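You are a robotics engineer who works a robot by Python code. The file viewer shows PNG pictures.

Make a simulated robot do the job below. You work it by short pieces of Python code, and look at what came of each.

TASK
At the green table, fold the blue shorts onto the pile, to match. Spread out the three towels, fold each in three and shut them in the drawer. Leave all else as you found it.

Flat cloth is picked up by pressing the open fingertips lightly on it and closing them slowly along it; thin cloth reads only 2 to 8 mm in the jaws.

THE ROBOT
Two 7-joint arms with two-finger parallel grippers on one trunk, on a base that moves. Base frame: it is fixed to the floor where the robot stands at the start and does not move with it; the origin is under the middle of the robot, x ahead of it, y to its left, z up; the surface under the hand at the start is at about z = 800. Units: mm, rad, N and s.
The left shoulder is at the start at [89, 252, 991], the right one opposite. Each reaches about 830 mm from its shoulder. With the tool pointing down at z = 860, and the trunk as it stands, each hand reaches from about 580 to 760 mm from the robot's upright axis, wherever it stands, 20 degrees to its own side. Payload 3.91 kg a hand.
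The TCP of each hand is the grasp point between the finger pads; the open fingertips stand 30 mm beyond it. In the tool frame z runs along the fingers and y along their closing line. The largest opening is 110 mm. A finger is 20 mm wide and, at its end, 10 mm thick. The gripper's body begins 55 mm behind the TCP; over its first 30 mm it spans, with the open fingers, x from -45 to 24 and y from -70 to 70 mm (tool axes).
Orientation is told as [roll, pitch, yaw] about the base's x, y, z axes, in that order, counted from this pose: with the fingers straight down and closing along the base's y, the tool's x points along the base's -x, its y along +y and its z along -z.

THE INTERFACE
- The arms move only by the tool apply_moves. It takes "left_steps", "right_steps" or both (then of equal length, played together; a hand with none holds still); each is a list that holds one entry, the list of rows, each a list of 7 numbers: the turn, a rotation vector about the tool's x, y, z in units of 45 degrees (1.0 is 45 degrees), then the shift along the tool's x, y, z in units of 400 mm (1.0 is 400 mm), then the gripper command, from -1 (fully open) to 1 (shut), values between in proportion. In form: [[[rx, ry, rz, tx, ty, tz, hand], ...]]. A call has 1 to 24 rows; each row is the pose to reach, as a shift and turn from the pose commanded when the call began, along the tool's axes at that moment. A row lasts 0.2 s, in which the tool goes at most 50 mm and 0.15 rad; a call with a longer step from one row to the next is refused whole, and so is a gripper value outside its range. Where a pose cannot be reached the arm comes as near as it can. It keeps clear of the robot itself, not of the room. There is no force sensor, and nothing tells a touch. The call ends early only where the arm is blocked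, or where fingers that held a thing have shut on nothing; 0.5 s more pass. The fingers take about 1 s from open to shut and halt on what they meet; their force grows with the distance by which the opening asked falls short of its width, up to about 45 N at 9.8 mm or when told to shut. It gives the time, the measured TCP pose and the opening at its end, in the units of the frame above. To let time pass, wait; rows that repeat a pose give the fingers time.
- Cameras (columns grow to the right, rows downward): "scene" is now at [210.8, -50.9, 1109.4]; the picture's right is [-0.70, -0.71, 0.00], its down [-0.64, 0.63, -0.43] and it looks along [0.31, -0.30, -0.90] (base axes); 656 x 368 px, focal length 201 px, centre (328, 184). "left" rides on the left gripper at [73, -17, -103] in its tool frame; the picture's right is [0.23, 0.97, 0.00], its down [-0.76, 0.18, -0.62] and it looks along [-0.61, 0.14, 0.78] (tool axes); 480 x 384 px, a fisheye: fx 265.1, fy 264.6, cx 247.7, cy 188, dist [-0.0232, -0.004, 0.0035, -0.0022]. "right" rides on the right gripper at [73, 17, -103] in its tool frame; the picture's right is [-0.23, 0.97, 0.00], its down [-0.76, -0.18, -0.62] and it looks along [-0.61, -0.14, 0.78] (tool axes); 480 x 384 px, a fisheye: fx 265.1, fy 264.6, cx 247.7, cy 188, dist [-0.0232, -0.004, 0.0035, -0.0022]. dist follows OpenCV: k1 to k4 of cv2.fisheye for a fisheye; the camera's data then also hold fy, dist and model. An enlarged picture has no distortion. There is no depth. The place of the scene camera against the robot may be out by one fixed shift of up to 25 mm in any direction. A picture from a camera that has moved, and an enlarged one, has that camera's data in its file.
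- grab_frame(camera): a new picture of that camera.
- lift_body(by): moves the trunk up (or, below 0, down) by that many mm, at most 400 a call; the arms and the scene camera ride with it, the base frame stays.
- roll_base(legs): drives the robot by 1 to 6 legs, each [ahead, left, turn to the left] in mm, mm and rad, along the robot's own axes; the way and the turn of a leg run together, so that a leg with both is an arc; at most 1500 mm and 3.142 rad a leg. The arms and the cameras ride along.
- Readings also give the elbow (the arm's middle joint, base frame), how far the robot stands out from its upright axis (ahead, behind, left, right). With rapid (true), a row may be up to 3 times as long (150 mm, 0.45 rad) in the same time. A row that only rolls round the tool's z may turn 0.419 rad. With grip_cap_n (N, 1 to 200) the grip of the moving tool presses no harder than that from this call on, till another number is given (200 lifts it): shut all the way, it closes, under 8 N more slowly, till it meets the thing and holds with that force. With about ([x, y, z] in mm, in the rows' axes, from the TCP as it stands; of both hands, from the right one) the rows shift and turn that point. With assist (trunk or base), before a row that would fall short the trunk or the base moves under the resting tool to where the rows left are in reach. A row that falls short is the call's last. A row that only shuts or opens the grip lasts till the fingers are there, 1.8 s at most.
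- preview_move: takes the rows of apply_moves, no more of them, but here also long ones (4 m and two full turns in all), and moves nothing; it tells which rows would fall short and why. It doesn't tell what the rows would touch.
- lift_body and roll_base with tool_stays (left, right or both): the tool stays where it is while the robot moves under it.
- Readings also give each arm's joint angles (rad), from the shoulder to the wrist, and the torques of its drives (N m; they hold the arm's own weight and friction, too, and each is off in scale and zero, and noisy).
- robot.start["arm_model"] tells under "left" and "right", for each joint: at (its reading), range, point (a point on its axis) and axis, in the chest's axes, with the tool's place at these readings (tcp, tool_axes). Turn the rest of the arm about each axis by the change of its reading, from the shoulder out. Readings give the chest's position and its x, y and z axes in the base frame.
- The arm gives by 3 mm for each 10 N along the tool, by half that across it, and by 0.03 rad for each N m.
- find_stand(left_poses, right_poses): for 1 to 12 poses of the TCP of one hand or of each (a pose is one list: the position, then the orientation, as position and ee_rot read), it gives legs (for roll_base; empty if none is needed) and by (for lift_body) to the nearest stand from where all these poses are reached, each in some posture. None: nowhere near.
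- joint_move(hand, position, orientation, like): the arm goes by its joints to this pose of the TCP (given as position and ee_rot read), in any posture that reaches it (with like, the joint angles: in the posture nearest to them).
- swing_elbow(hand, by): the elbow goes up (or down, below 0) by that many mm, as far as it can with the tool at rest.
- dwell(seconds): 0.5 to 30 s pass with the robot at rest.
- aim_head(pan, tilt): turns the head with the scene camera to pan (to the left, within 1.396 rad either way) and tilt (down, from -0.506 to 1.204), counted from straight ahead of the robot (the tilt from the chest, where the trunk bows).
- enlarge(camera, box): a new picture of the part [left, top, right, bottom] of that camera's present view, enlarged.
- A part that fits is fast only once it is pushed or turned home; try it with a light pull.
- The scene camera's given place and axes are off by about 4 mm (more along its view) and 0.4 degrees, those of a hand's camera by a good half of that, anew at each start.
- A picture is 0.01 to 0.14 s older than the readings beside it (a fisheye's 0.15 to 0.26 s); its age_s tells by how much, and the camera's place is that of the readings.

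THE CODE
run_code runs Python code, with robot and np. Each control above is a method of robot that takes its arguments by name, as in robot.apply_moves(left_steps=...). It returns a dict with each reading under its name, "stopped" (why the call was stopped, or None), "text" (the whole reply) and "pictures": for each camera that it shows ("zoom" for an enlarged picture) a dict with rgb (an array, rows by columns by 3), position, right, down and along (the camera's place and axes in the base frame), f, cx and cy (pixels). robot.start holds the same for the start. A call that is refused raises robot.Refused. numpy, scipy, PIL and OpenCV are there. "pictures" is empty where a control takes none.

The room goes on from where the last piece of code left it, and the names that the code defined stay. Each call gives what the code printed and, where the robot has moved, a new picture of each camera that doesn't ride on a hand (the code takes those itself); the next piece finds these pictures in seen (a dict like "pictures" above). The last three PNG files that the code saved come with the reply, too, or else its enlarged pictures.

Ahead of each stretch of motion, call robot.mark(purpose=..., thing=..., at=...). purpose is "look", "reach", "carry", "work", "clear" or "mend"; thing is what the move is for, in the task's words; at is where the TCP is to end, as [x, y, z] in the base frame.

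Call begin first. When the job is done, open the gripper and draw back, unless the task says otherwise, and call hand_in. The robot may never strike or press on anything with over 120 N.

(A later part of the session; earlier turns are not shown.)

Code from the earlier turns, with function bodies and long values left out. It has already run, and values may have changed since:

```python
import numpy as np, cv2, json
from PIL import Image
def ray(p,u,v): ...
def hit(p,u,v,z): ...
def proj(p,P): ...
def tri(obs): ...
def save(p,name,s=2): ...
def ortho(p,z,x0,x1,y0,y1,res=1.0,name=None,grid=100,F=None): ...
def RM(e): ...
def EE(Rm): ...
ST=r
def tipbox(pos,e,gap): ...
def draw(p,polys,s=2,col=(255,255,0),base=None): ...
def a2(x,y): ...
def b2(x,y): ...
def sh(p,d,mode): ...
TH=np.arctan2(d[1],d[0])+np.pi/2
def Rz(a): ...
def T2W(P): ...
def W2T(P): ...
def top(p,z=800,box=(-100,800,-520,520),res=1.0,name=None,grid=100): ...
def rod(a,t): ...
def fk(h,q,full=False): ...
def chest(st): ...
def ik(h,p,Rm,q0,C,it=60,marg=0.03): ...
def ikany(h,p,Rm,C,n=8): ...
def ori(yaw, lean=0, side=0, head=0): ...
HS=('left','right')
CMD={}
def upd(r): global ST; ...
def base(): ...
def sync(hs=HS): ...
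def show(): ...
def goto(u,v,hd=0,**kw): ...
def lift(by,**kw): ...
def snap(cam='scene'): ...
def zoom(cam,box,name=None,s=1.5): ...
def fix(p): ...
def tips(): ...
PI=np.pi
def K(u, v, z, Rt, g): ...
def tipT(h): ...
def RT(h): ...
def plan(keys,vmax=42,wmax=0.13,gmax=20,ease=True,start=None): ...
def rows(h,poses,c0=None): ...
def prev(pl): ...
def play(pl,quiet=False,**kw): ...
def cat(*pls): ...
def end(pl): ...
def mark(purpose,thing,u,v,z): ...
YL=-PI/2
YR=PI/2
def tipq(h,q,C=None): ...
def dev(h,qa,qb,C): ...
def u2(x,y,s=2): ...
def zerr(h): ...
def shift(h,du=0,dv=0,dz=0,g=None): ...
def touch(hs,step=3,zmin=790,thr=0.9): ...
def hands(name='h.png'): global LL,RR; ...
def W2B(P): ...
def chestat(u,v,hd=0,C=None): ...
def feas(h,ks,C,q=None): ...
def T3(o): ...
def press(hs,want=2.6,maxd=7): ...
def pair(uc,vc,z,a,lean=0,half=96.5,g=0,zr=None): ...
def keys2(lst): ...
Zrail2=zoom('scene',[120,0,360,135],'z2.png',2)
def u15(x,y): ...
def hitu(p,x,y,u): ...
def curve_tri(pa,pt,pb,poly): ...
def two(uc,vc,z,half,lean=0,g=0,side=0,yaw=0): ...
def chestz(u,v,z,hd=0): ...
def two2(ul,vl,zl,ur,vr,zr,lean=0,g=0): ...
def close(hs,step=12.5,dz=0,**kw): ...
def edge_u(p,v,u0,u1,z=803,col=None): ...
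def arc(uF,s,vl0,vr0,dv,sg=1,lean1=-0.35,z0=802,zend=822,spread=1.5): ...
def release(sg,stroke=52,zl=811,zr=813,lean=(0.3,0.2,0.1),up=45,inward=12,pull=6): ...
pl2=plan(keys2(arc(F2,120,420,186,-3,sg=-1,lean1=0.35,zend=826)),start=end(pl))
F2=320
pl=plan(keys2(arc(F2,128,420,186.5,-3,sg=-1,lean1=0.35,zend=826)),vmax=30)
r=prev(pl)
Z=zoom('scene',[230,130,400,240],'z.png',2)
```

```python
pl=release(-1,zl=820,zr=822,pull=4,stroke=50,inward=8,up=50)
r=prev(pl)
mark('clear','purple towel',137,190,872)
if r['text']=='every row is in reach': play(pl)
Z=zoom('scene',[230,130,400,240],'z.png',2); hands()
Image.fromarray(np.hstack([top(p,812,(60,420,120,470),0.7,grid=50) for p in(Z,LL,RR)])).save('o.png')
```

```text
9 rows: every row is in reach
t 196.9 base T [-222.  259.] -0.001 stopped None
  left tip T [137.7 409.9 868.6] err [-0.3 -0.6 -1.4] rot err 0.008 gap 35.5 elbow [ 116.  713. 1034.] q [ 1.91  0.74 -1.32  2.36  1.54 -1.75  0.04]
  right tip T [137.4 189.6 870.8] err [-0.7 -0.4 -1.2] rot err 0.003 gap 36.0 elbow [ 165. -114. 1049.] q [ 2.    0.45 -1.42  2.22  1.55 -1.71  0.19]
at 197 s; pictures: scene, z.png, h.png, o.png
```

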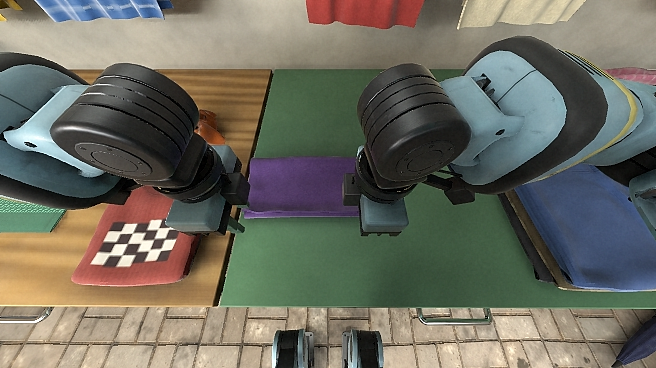

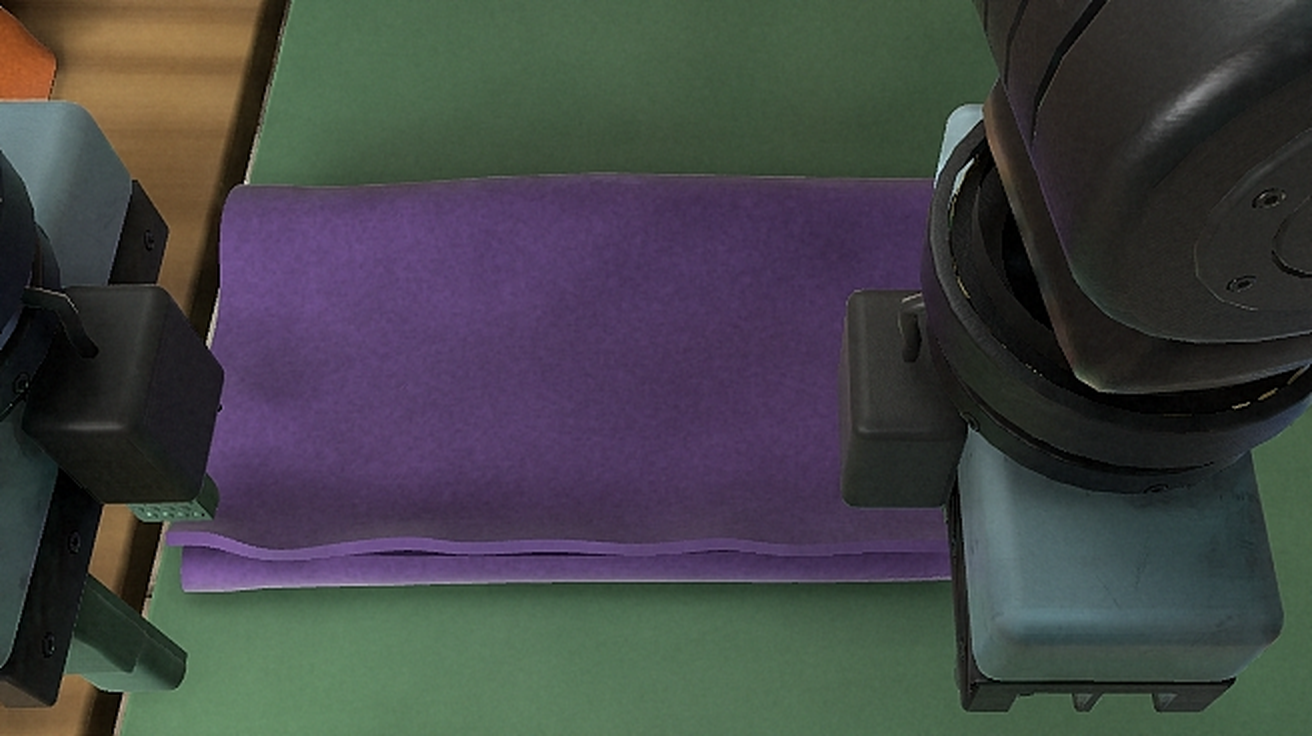

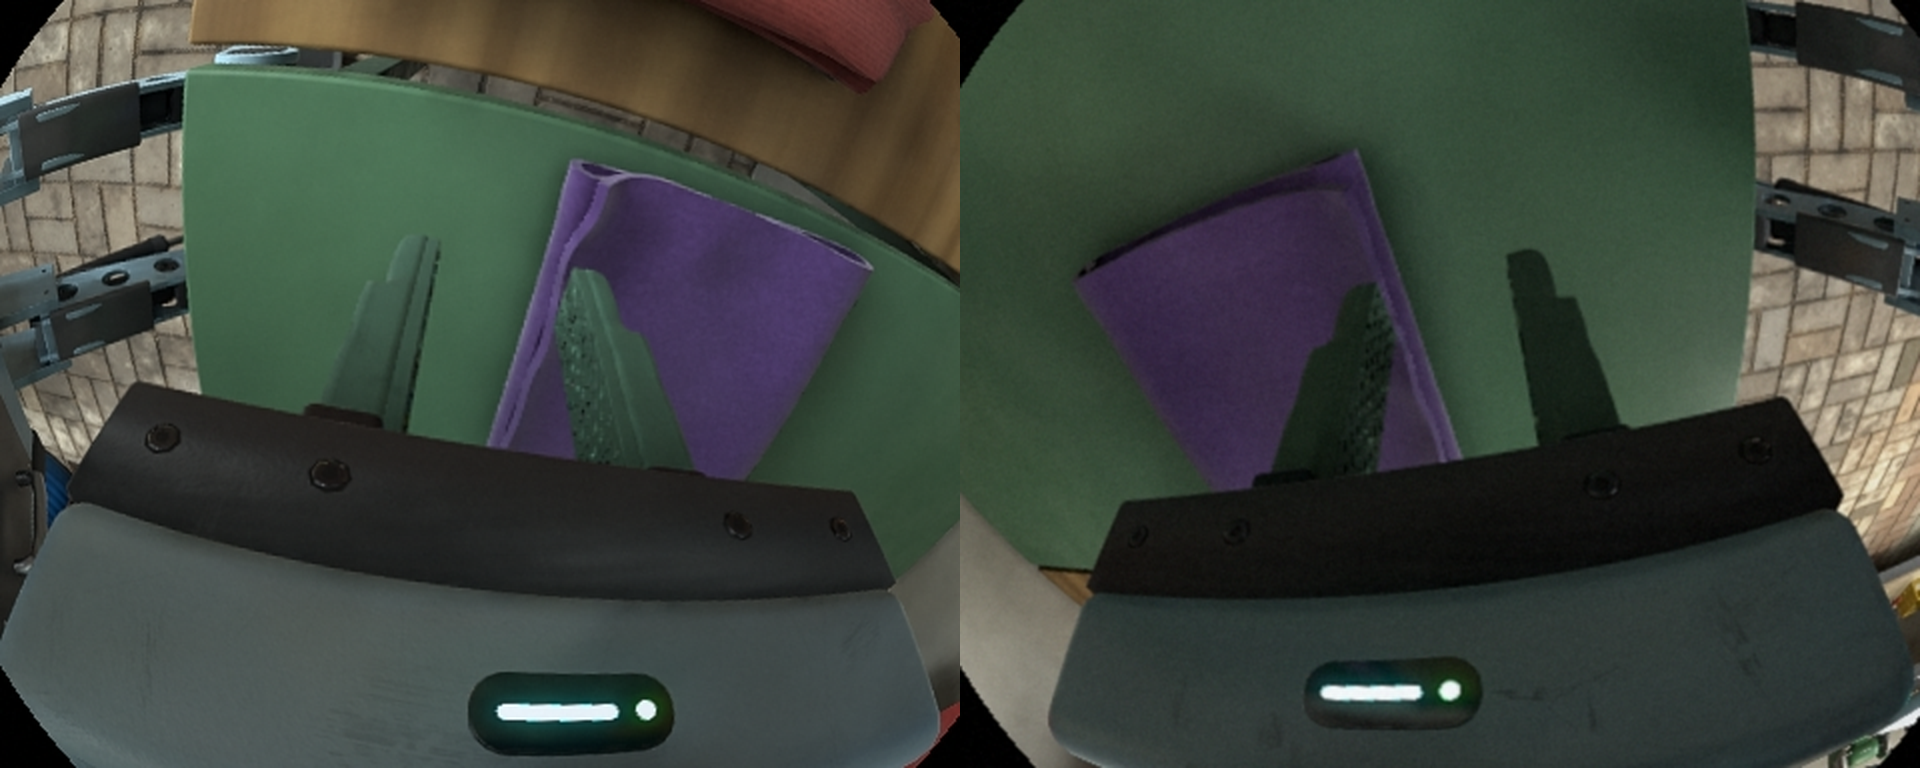

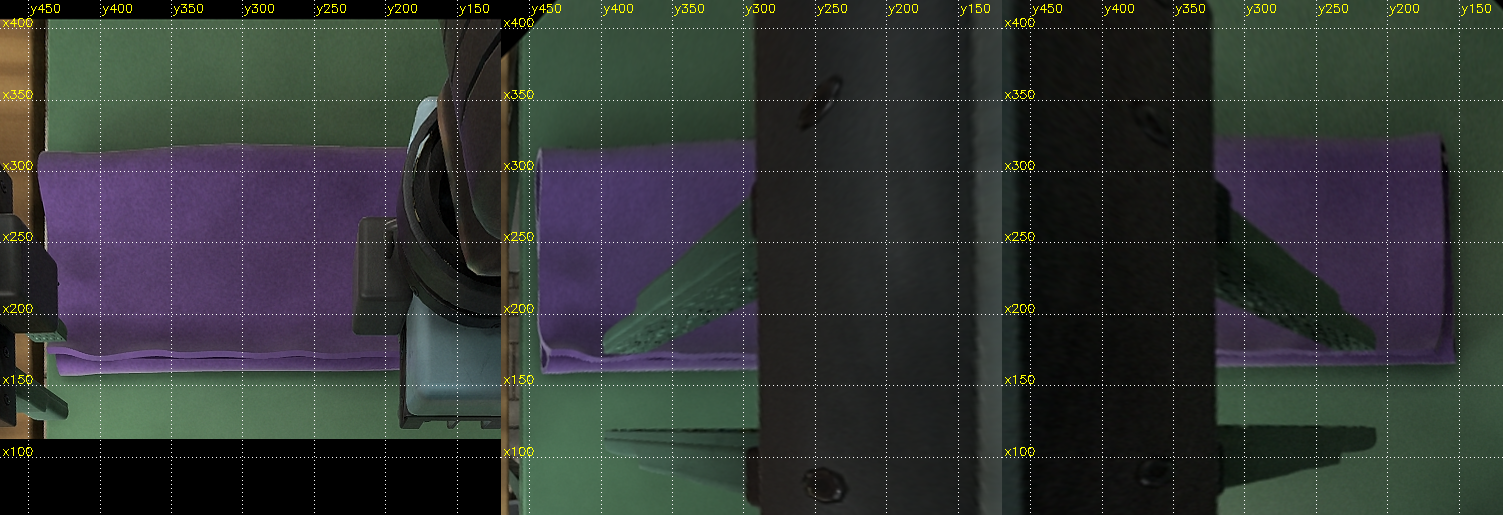

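```python
mark('reach','red towel',574,72,995)
goto(-195,165)
AL,AR=0.9,0.8
def rl(lean=PI/2,a=AL): return ori(0,lean,-a)
def rr(lean=PI/2,a=AR): return ori(0,lean,a)
pl=plan({'left':[K(330,330,950,ori(YL*0.5,0.8,-0.45),40),K(515,305,1002,rl(),48)],'right':[K(330,60,950,ori(YR*0.5,0.8,0.4),40),K(512,45,995,rr(),48)]},vmax=40,wmax=0.14)
pl2=plan({'left':[K(578,297,1002,rl(),48),K(578,277,1002,rl(),48)],'right':[K(574,52,995,rr(),48),K(574,72,995,rr(),48)]},start=end(pl))
r=prev(cat(pl,pl2))
if r['text']=='every row is in reach': play(pl)
r=upd(robot.aim_head(pan=0,tilt=0.6))
P=snap(); save(P,'scene.png'); hands()
```

```text
leg [ 27. -94.] 0.001 took 1.9 None
19 rows: every row is in reach
t 202.3 base T [-191.  161.] -0.0 stopped None
  left tip T [ 515.3  307.3 1001.6] err [ 0.1  2.2 -0.4] rot err 0.007 gap 48.5 elbow [107. 611. 933.] q [ 1.46  0.69 -0.77  1.52  1.97 -0.44 -0.88]
  right tip T [512.1  46.1 996. ] err [0.1 1.  0.9] rot err 0.005 gap 48.0 elbow [ 123. -310. 1013.] q [ 1.82  0.81 -1.4   1.62  1.14  0.04  0.23]
at 204 s; pictures: scene, scene.png, h.png
```

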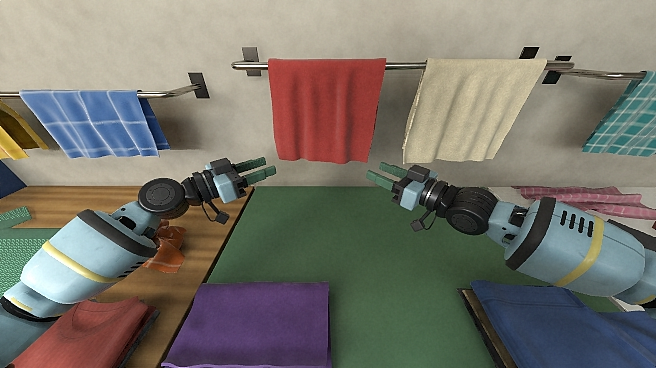

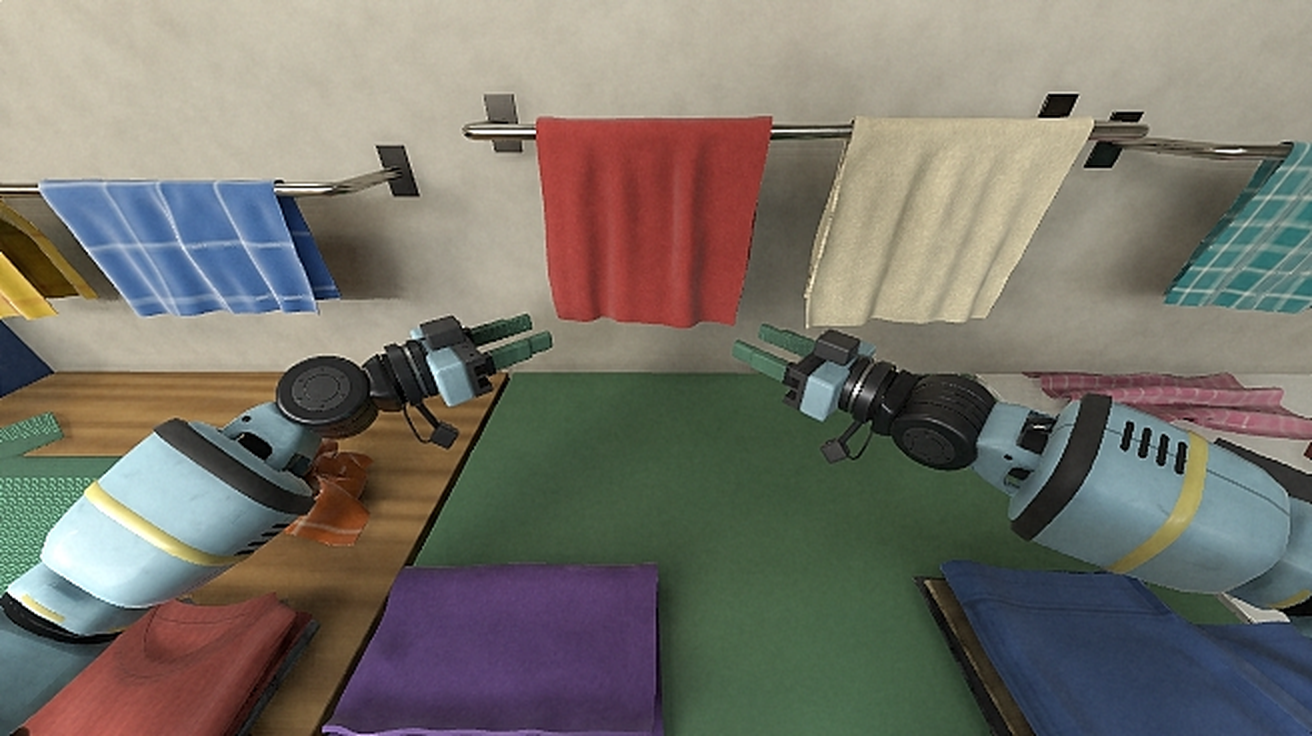

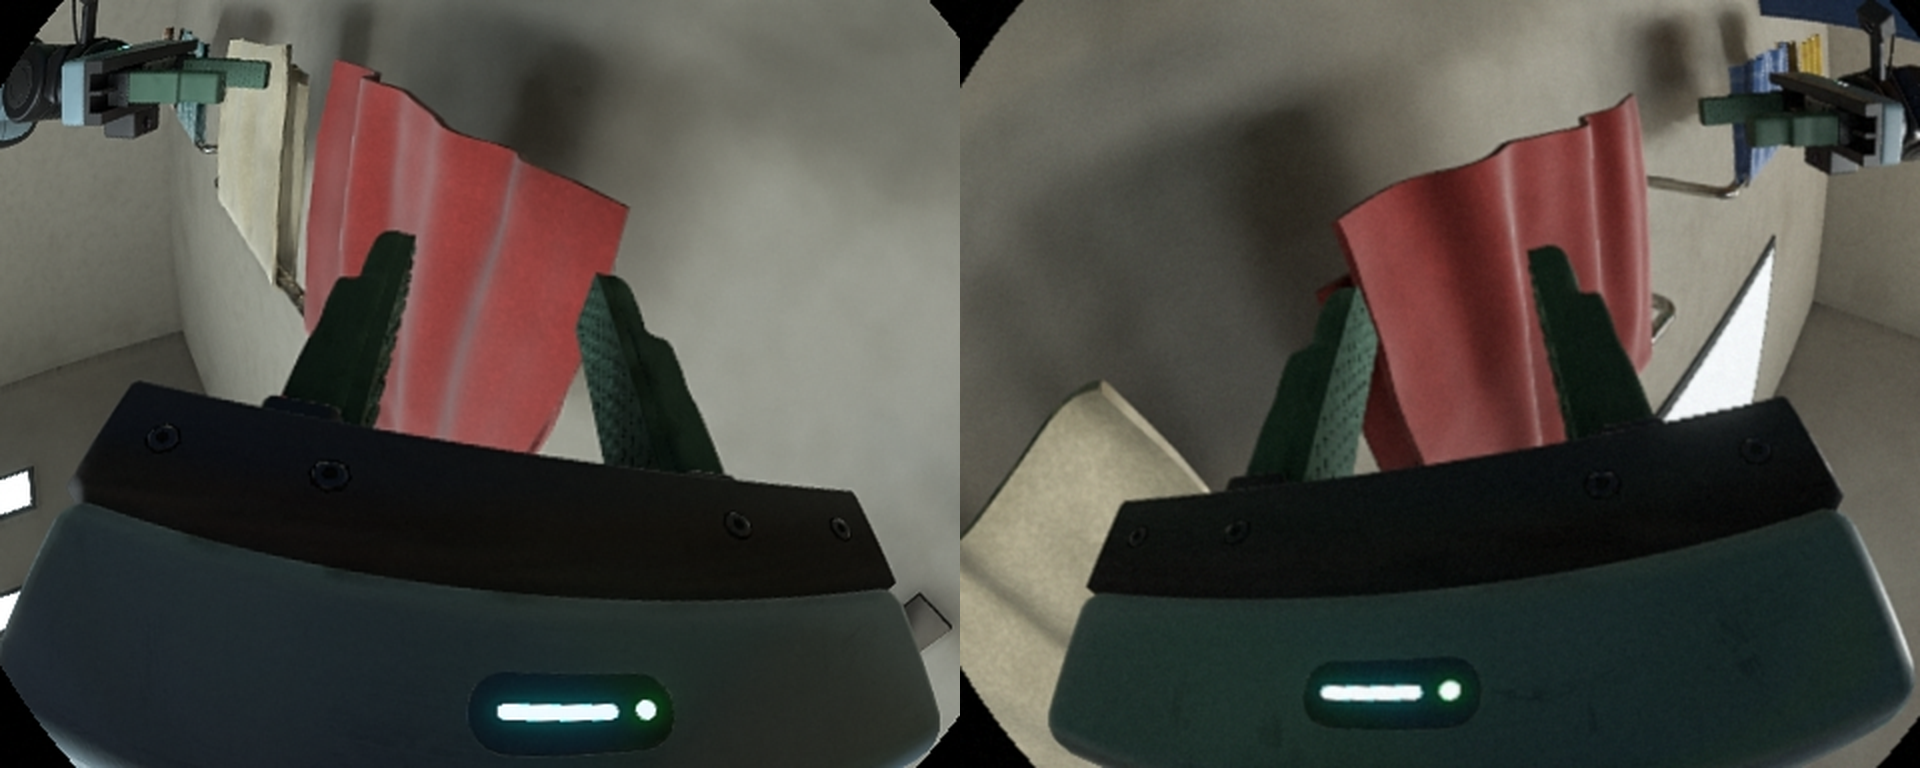

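```python
Z=zoom('scene',[255,120,395,190],'z.png',2)
print('BL',T3([(LL,*u2(628,207)),(RR,*u2(1632-960,96)),(P,*u2(557,319))]),T3([(LL,*u2(628,207)),(P,*u2(557,319))]))
print('BR',T3([(LL,*u2(336,61)),(RR,*u2(1337-960,221)),(P,*u2(735,324))]),T3([(RR,*u2(1337-960,221)),(P,*u2(735,324))]))
print('back BR',T3([(RR,*u2(1317-960,292)),(Zrail2,*u2(638,233))]))
print('left ripple',T3([(LL,*u2(516,152)),(RR,*u2(1587-960,121))]),'right ripple',T3([(LL,*u2(376,76)),(RR,*u2(1420-960,177))]))
print('cream BL',T3([(LL,*u2(288,44)),(RR,*u2(1104-960,382))]))
ZL=zoom('left',[100,10,200,160],'z2.png',2)
```

```text
BL (array([580.4, 299.8, 986.8]), [5.1, 6.4, 3.6]) (array([579.5, 301.5, 983. ]), [2.5, 2.5])
BR (array([572. ,  49.7, 978.3]), [5.3, 3.1, 2.7]) (array([572.1,  50.6, 981.5]), [0.3, 0.3])
back BR (array([ 592.6,   40.6, 1011.7]), [0.5, 0.5])
left ripple (array([581.3, 232. , 990.4]), [5.8, 5.8]) right ripple (array([578.5,  96.9, 979.9]), [3.9, 3.9])
cream BL (array([564.7, -48.1, 975.1]), [5.5, 5.5])
at 204 s; pictures: z.png, z2.png
```

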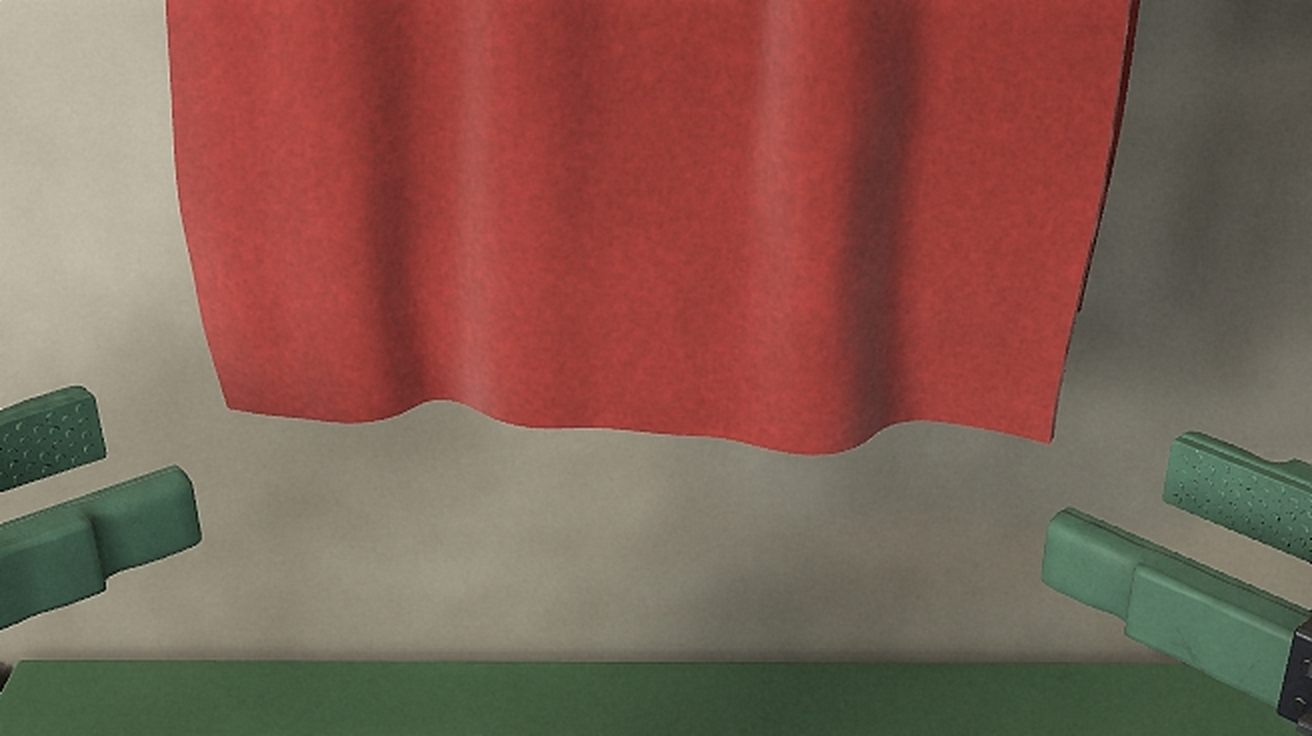

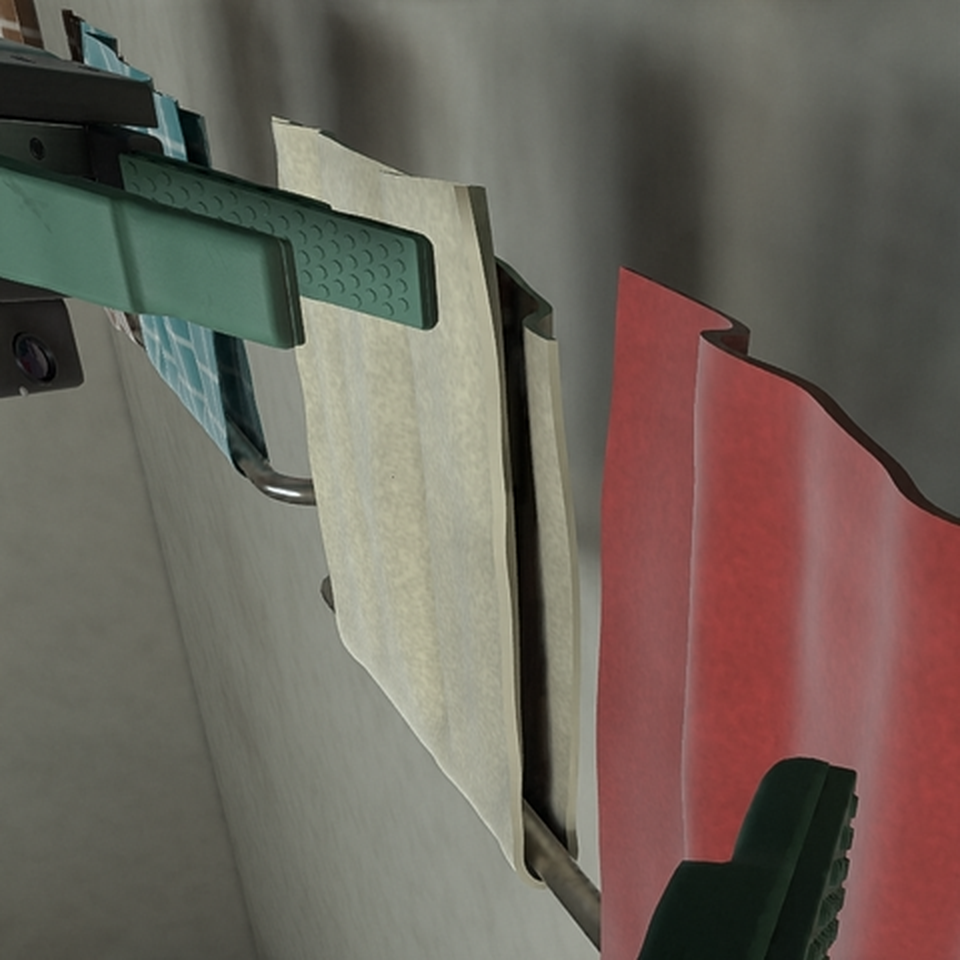

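```python
pl=plan({'left':[K(572,302,997,rl(),48),K(578,294,997,rl(),48),K(577,279,997,rl(),48)],'right':[K(566,48,995,rr(),48),K(573,56,995,rr(),48),K(575,72,995,rr(),48)]},vmax=18)
r=prev(pl)
if r['text']=='every row is in reach': play(pl)
Z=zoom('scene',[255,120,395,190],'z.png',2); hands()
```

```text
7 rows: every row is in reach
t 205.5 base T [-191.  161.] -0.0 stopped None
  left tip T [576.9 282.1 997.3] err [-0.3  3.   0.3] rot err 0.009 gap 48.5 elbow [152. 549. 937.] q [ 1.56  0.48 -0.73  1.18  2.01 -0.55 -1.06]
  right tip T [575.2  73.3 995.7] err [0.2 1.3 0.6] rot err 0.004 gap 48.0 elbow [ 171. -254. 1055.] q [ 2.05  0.61 -1.72  1.29  1.07  0.23  0.49]
at 205 s; pictures: scene, z.png, h.png
```

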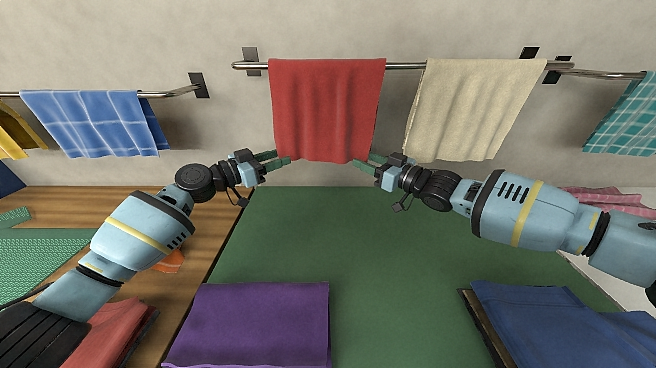

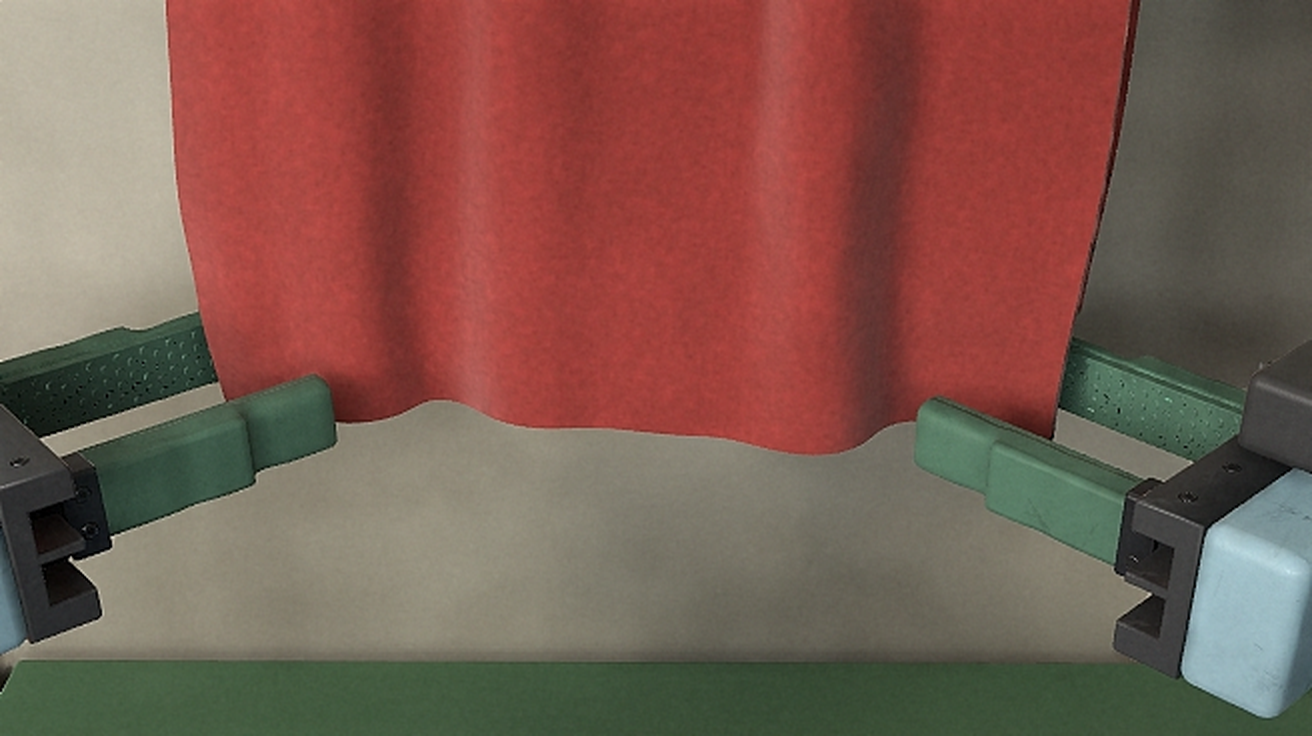

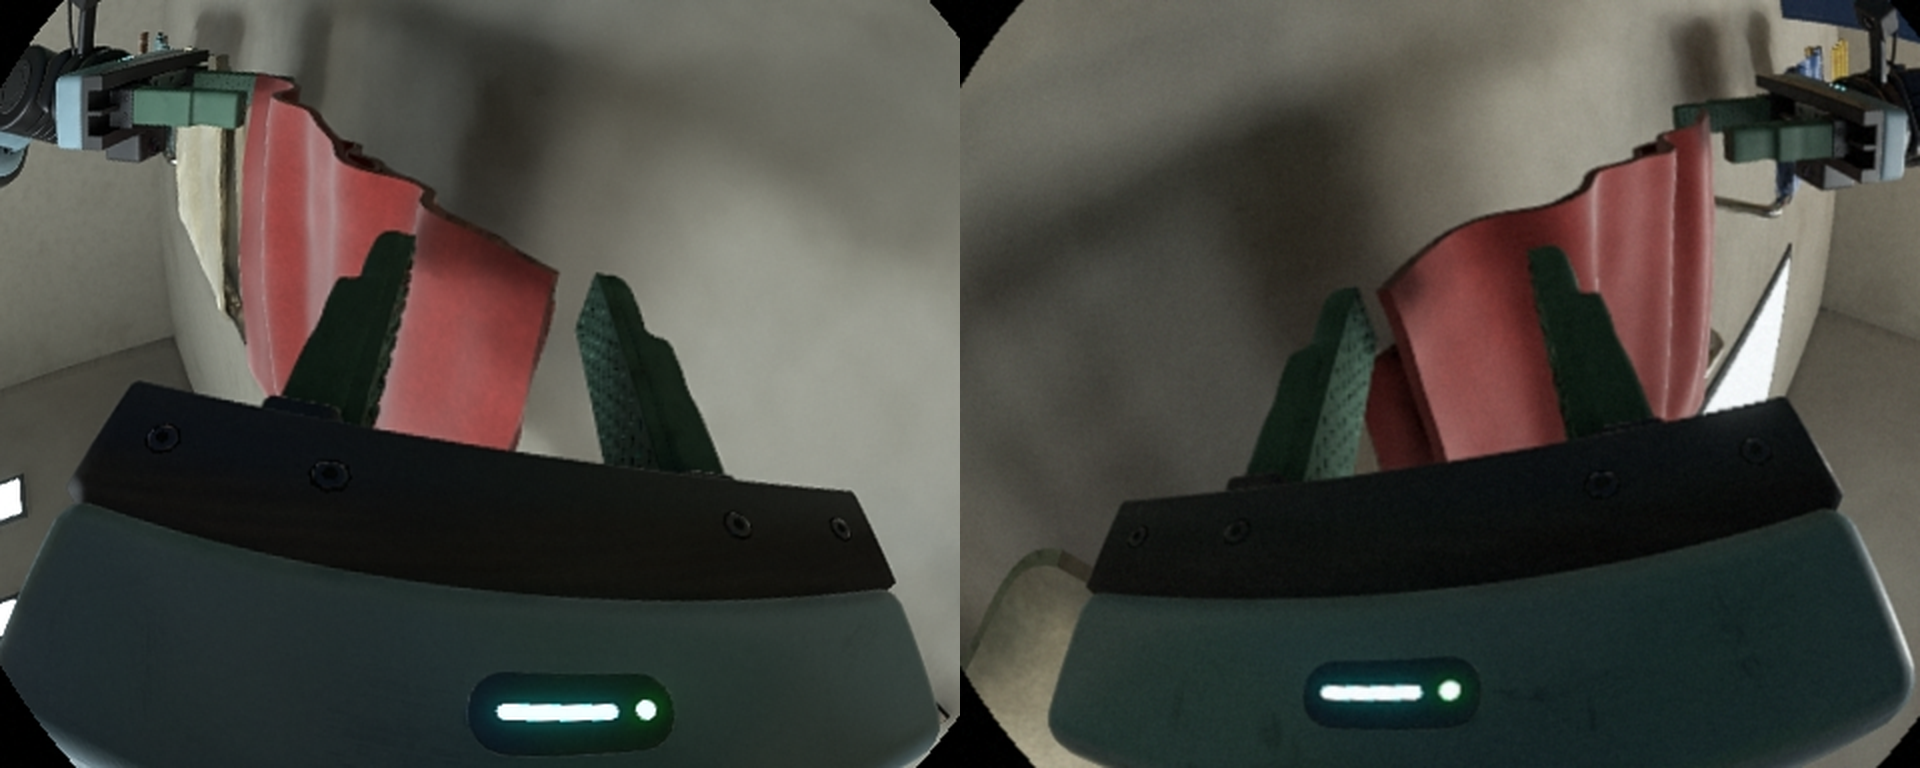

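```python
sync(); CMD['left'][2]=CMD['right'][2]=48.
pl={'left':[shift('left',du=1,dv=-3,g=24),shift('left',du=2,dv=-5,g=0),shift('left',du=2,dv=-5,g=0)],'right':[shift('right',du=1,dv=2,g=24),shift('right',du=2,dv=3,g=0),shift('right',du=2,dv=3,g=0)]}
play(pl)
hands()
def sidepair(u,vc,z,half,lean,a=0.85,g=0): return K(u,vc+half,z,ori(0,lean,-a),g),K(u,vc-half,z,ori(0,lean,a),g)
pl=plan(keys2([sidepair(510,177,1005,104,1.4),sidepair(440,177,1040,108,1.1),sidepair(300,177,1030,110,0.6),sidepair(170,177,1020,110,0.4)]),vmax=36)
r=prev(pl)
```

```text
t 206.6 base T [-191.  161.] -0.0 stopped None
  left tip T [579.3 277.1 997.4] err [ 0.3 -0.1  0.1] rot err 0.003 gap 3.2 elbow [154. 546. 938.] q [ 1.56  0.46 -0.74  1.17  2.   -0.55 -1.06]
  right tip T [576.8  76.9 995.5] err [-0.4  0.6 -0.2] rot err 0.001 gap 2.8 elbow [ 172. -251. 1054.] q [ 2.04  0.6  -1.72  1.28  1.07  0.22  0.48]
13 rows: left hand would fall short: row 13 (row 13: joint 4 at its end (1 is at the shoulder); short by 12.0 mm and 0.017 rad; the last pose is in reach with the trunk moved by -50.0 mm; with assist the robot looks for a place from which the rows are in reach)
right hand would fall short: row 13 (row 13: joint 4 at its end (1 is at the shoulder); short by 14.0 mm and 0.017 rad; the last pose is in reach with the trunk moved by -50.0 mm; with assist the robot looks for a place from which the rows are in reach)
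at 207 s; pictures: scene, h.png
```

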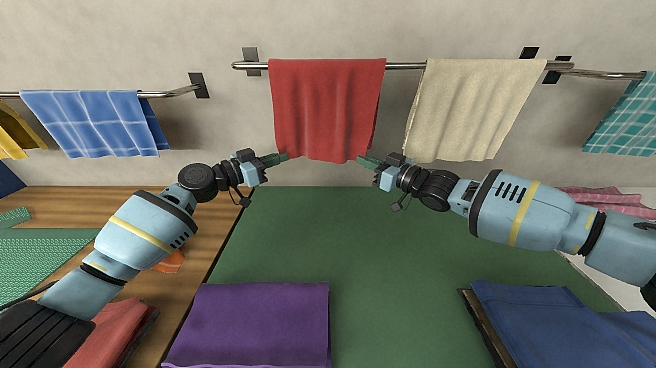

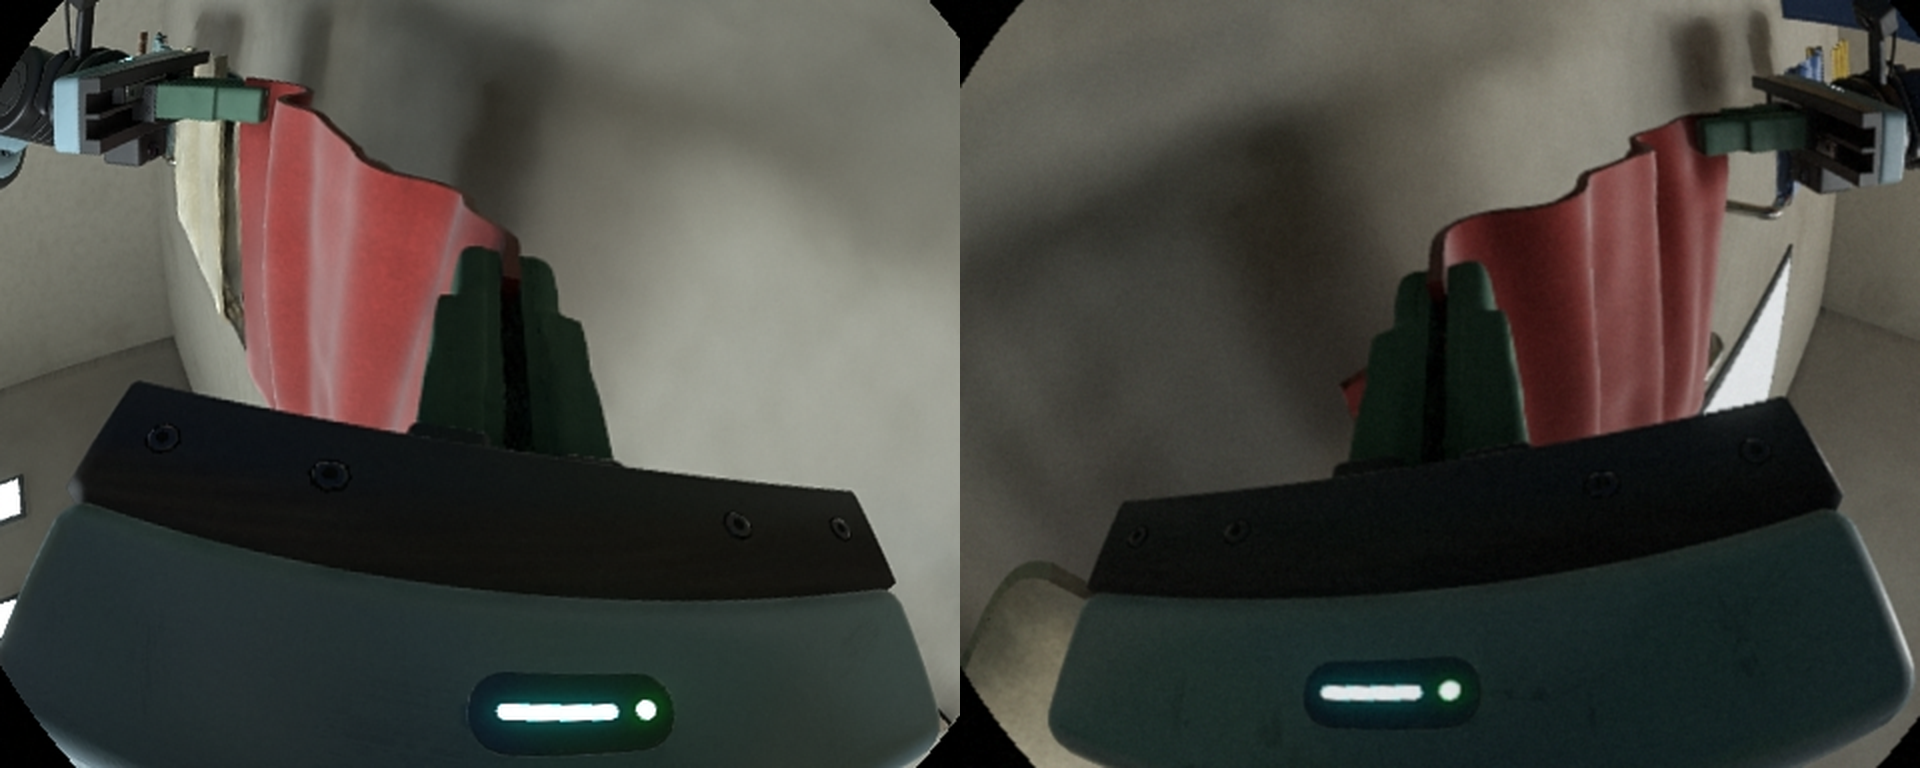

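```python
mark('carry','red towel',200,67,1180)
play(plan(keys2([sidepair(495,177,1020,104,1.3)]),vmax=30),quiet=True); print(W2T(ST['left_elbow']).round(0))
lift(160)
pl=plan(keys2([sidepair(420,175,1185,108,1.0),sidepair(300,170,1185,110,0.6),sidepair(195,165,1180,110,0.35)]),vmax=34)
r=prev(pl)
if r['text']=='every row is in reach': play(pl)
P=snap(); save(P,'scene.png'); hands()
```

```text
[ 118.  640. 1012.]
chest [206.1, 1.4, 1254.0] [0.9236, -0.3431, -0.1709] None
10 rows: right hand would fall short: row 8, 9, 10 (row 8: joint 3, 7 at its end (1 is at the shoulder); short by 13.0 mm and 0.035 rad; another posture of the arm reaches the last pose; with assist the robot looks for a place from which the rows are in reach)
at 212 s; pictures: scene, scene.png, h.png
```

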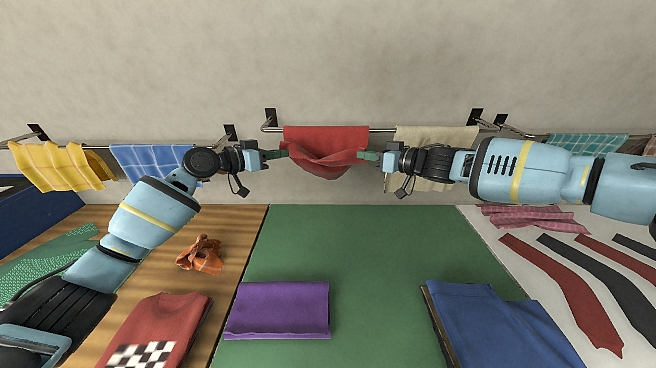

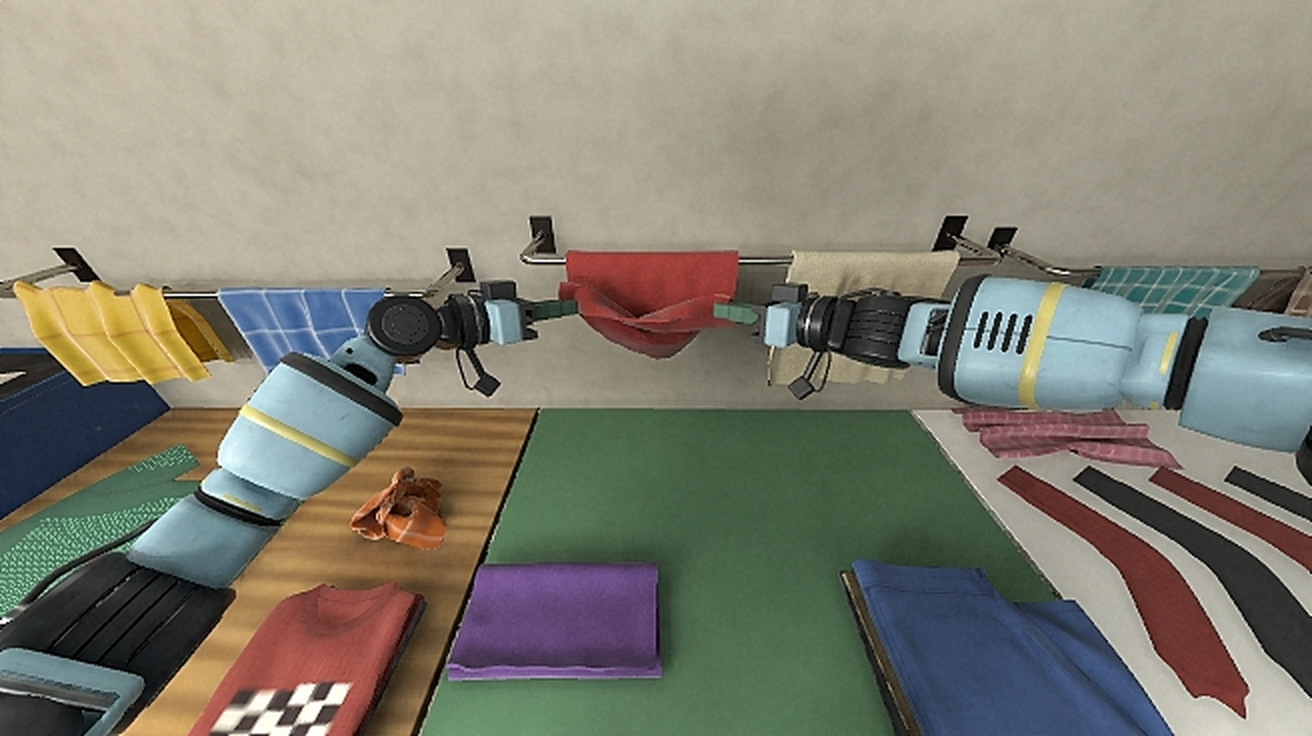

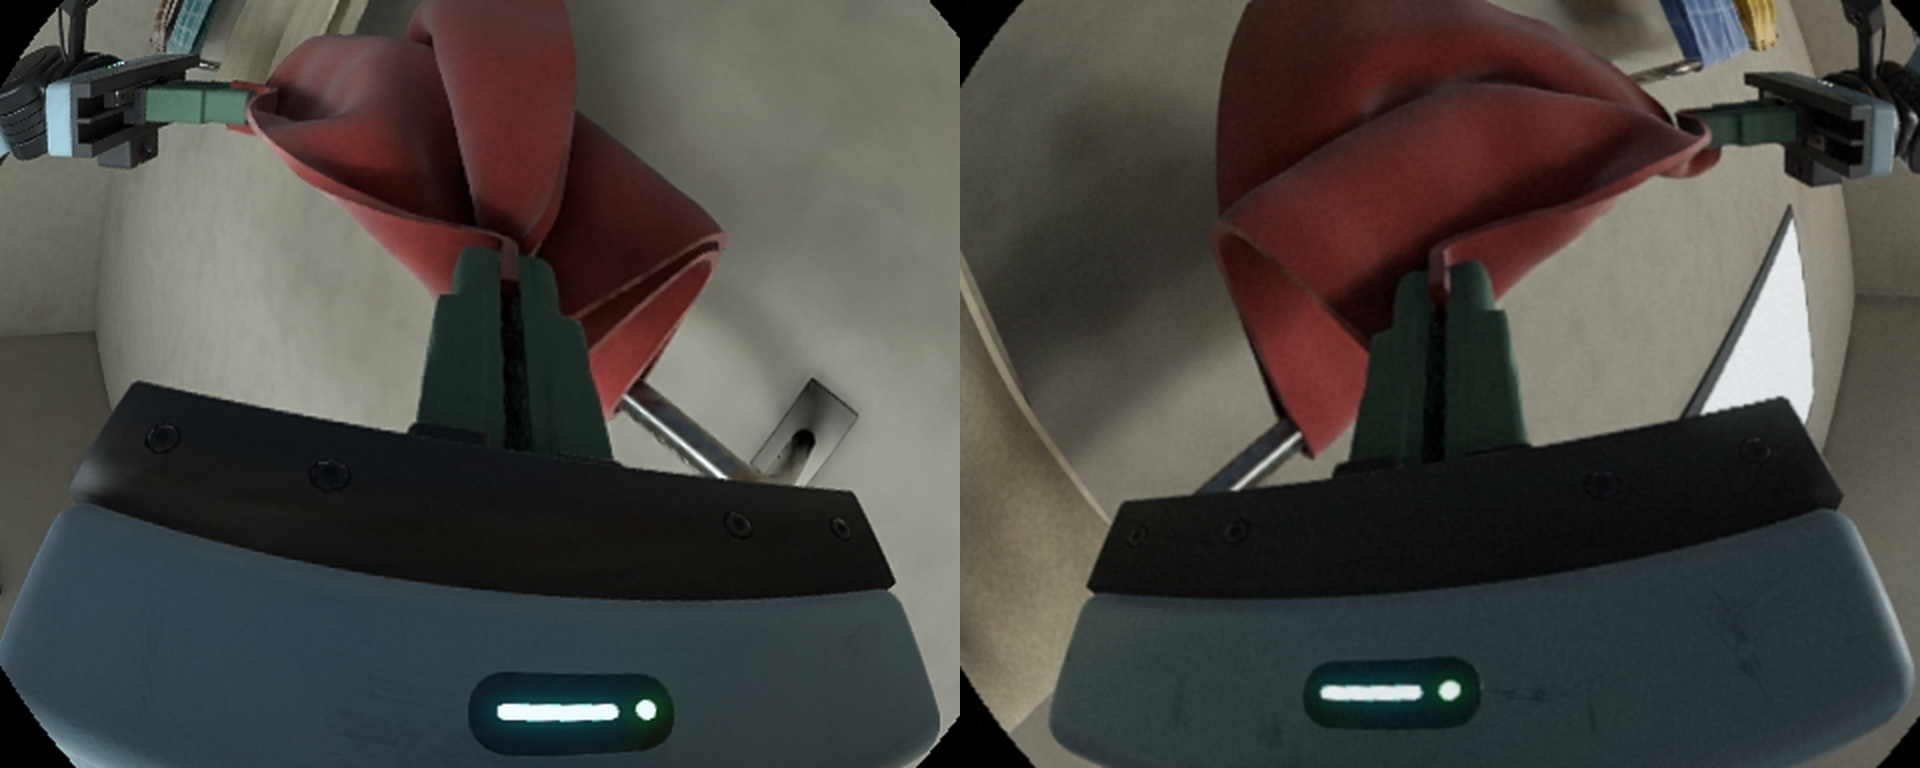

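```python
show()
C=chest(ST); q=np.array(ST['right_joint angles'])
def forearm(h,q,C):
    p,Rt,ax,pt=fk(h,q,True); f=C[1]@(pt[5]-pt[3]); a5=C[1]@ax[4]; return (f/np.linalg.norm(f))@Rz(TH),a5@Rz(TH),(C[1]@ax[5])@Rz(TH)
print(forearm('right',q,C),RT('right')[:,2])
print(forearm('left',np.array(ST['left_joint angles']),C),RT('left')[:,2])
k=sidepair(300,170,1185,110,0.5)[1]
qt,a,b=ik('right',k[0],k[1],[1.6,0.9,-1.4,1.9,1.6,-0.7,0.8],C); print(qt.round(2),a,b)
```

```text
t 211.3 base T [-191.  161.] -0.0 stopped None
  left tip T [ 496.6  280.1 1177.1] err [0. 0. 0.] rot err 0.003 gap 3.2 elbow [  87.  556. 1110.] q [ 1.18  0.49 -0.65  1.35  1.52 -0.7  -0.37]
  right tip T [ 496.4   73.  1177.6] err [0. 0. 0.] rot err 0.005 gap 2.5 elbow [ 106. -254. 1303.] q [ 1.97  0.59 -2.06  1.35  0.83  0.23  1.18]
(array([ 0.80682522,  0.5222314 , -0.276238  ]), array([ 0.74579575,  0.59336896, -0.30268603]), array([ 0.52928447, -0.25211052,  0.81014409])) [ 0.63593216  0.75128041 -0.17654472]
(array([ 0.86786278, -0.35820518,  0.344243  ]), array([-0.81533843,  0.41678301, -0.40191356]), array([-0.5783385 , -0.6173995 ,  0.53316504])) [ 0.63593216 -0.75128041 -0.17654472]
[ 1.7   0.94 -1.32  1.93  1.81 -0.84  0.71] 0.07917268815455866 0.00011420568599031064
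at 212 s; pictures: none, as the robot has not moved
```

```python
pl=plan(keys2([sidepair(490,177,1180,106,1.185,0.635),sidepair(470,176,1182,108,0.95,0.42),sidepair(380,173,1185,110,0.65,0.45),sidepair(290,170,1185,111,0.5,0.55),sidepair(195,165,1180,111,0.35,0.65)]),vmax=34,wmax=0.12)
r=prev(pl)
if r['text']=='every row is in reach': play(pl)
P=snap(); save(P,'scene.png'); hands()
```

```text
14 rows: every row is in reach
STOPPED stopped in row 12 (left hand): the arm was blocked; the commanded pose is now the measured one
time: 215.8
left_position: [742.6, -48.5, 1209.0]
left_ee_rot: [-0.531, -0.572, -0.3]
left_finger_gap: 2.5
left_joint angles: [1.333, 0.637, -0.705, 1.936, 1.204, -1.511, 0.927]
left_joint torques: [19.54, 3.41, 7.08, 2.32, -0.1, 0.49, 0.03]
left_elbow: [625.1, 309.0, 1161.0]
right_position: [641.1, -284.8, 1206.8]
right_ee_rot: [0.508, -0.539, -0.353]
right_finger_gap: 2.5
right_joint angles: [2.335, 0.763, -2.007, 1.941, 1.73, -0.724, 1.026]
right_joint torques: [16.06, -1.53, 9.57, -2.82, 0.03, 0.38, 0.02]
right_elbow: [272.2, -516.1, 1384.9]
left joints allow a turn about the tool's z of: [4.014, -2.269]
right joints allow a turn about the tool's z of: [2.443, -4.014]
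trunk travel left (down, up): [-503.0, 11.0]
robot x, y, heading: [212.5, -1.4, -0.358]
stands out: [540.0, 280.0, 520.0, 540.0]
chest position: [211.5, 0.3, 1253.8]
chest axes: [[0.9227, -0.3434, -0.1754], [0.3487, 0.9372, -0.0005], [0.1646, -0.0607, 0.9845]]
head pan, tilt: [0.002, 0.602]
stopped in row 12 (left hand): the arm was blocked; the commanded pose is now the measured one
t 215.8 base T [-192.  162.] -0.001 stopped stopped in row 12 (left hand): the arm was blocked; the commanded pose is now the measured one
  left tip T [ 335.8  288.5 1187.2] err [134.2   8.7   6.6] rot err 0.269 gap 2.5 elbow [  86.  597. 1161.] q [ 1.33  0.64 -0.7   1.94  1.2  -1.51  0.93]
  right tip T [ 321.7   60.6 1184.3] err [121.5  10.1   4.4] rot err 0.235 gap 2.5 elbow [  43. -300. 1385.] q [ 2.34  0.76 -2.01  1.94  1.73 -0.72  1.03]
at 216 s; pictures: scene, scene.png, h.png
```

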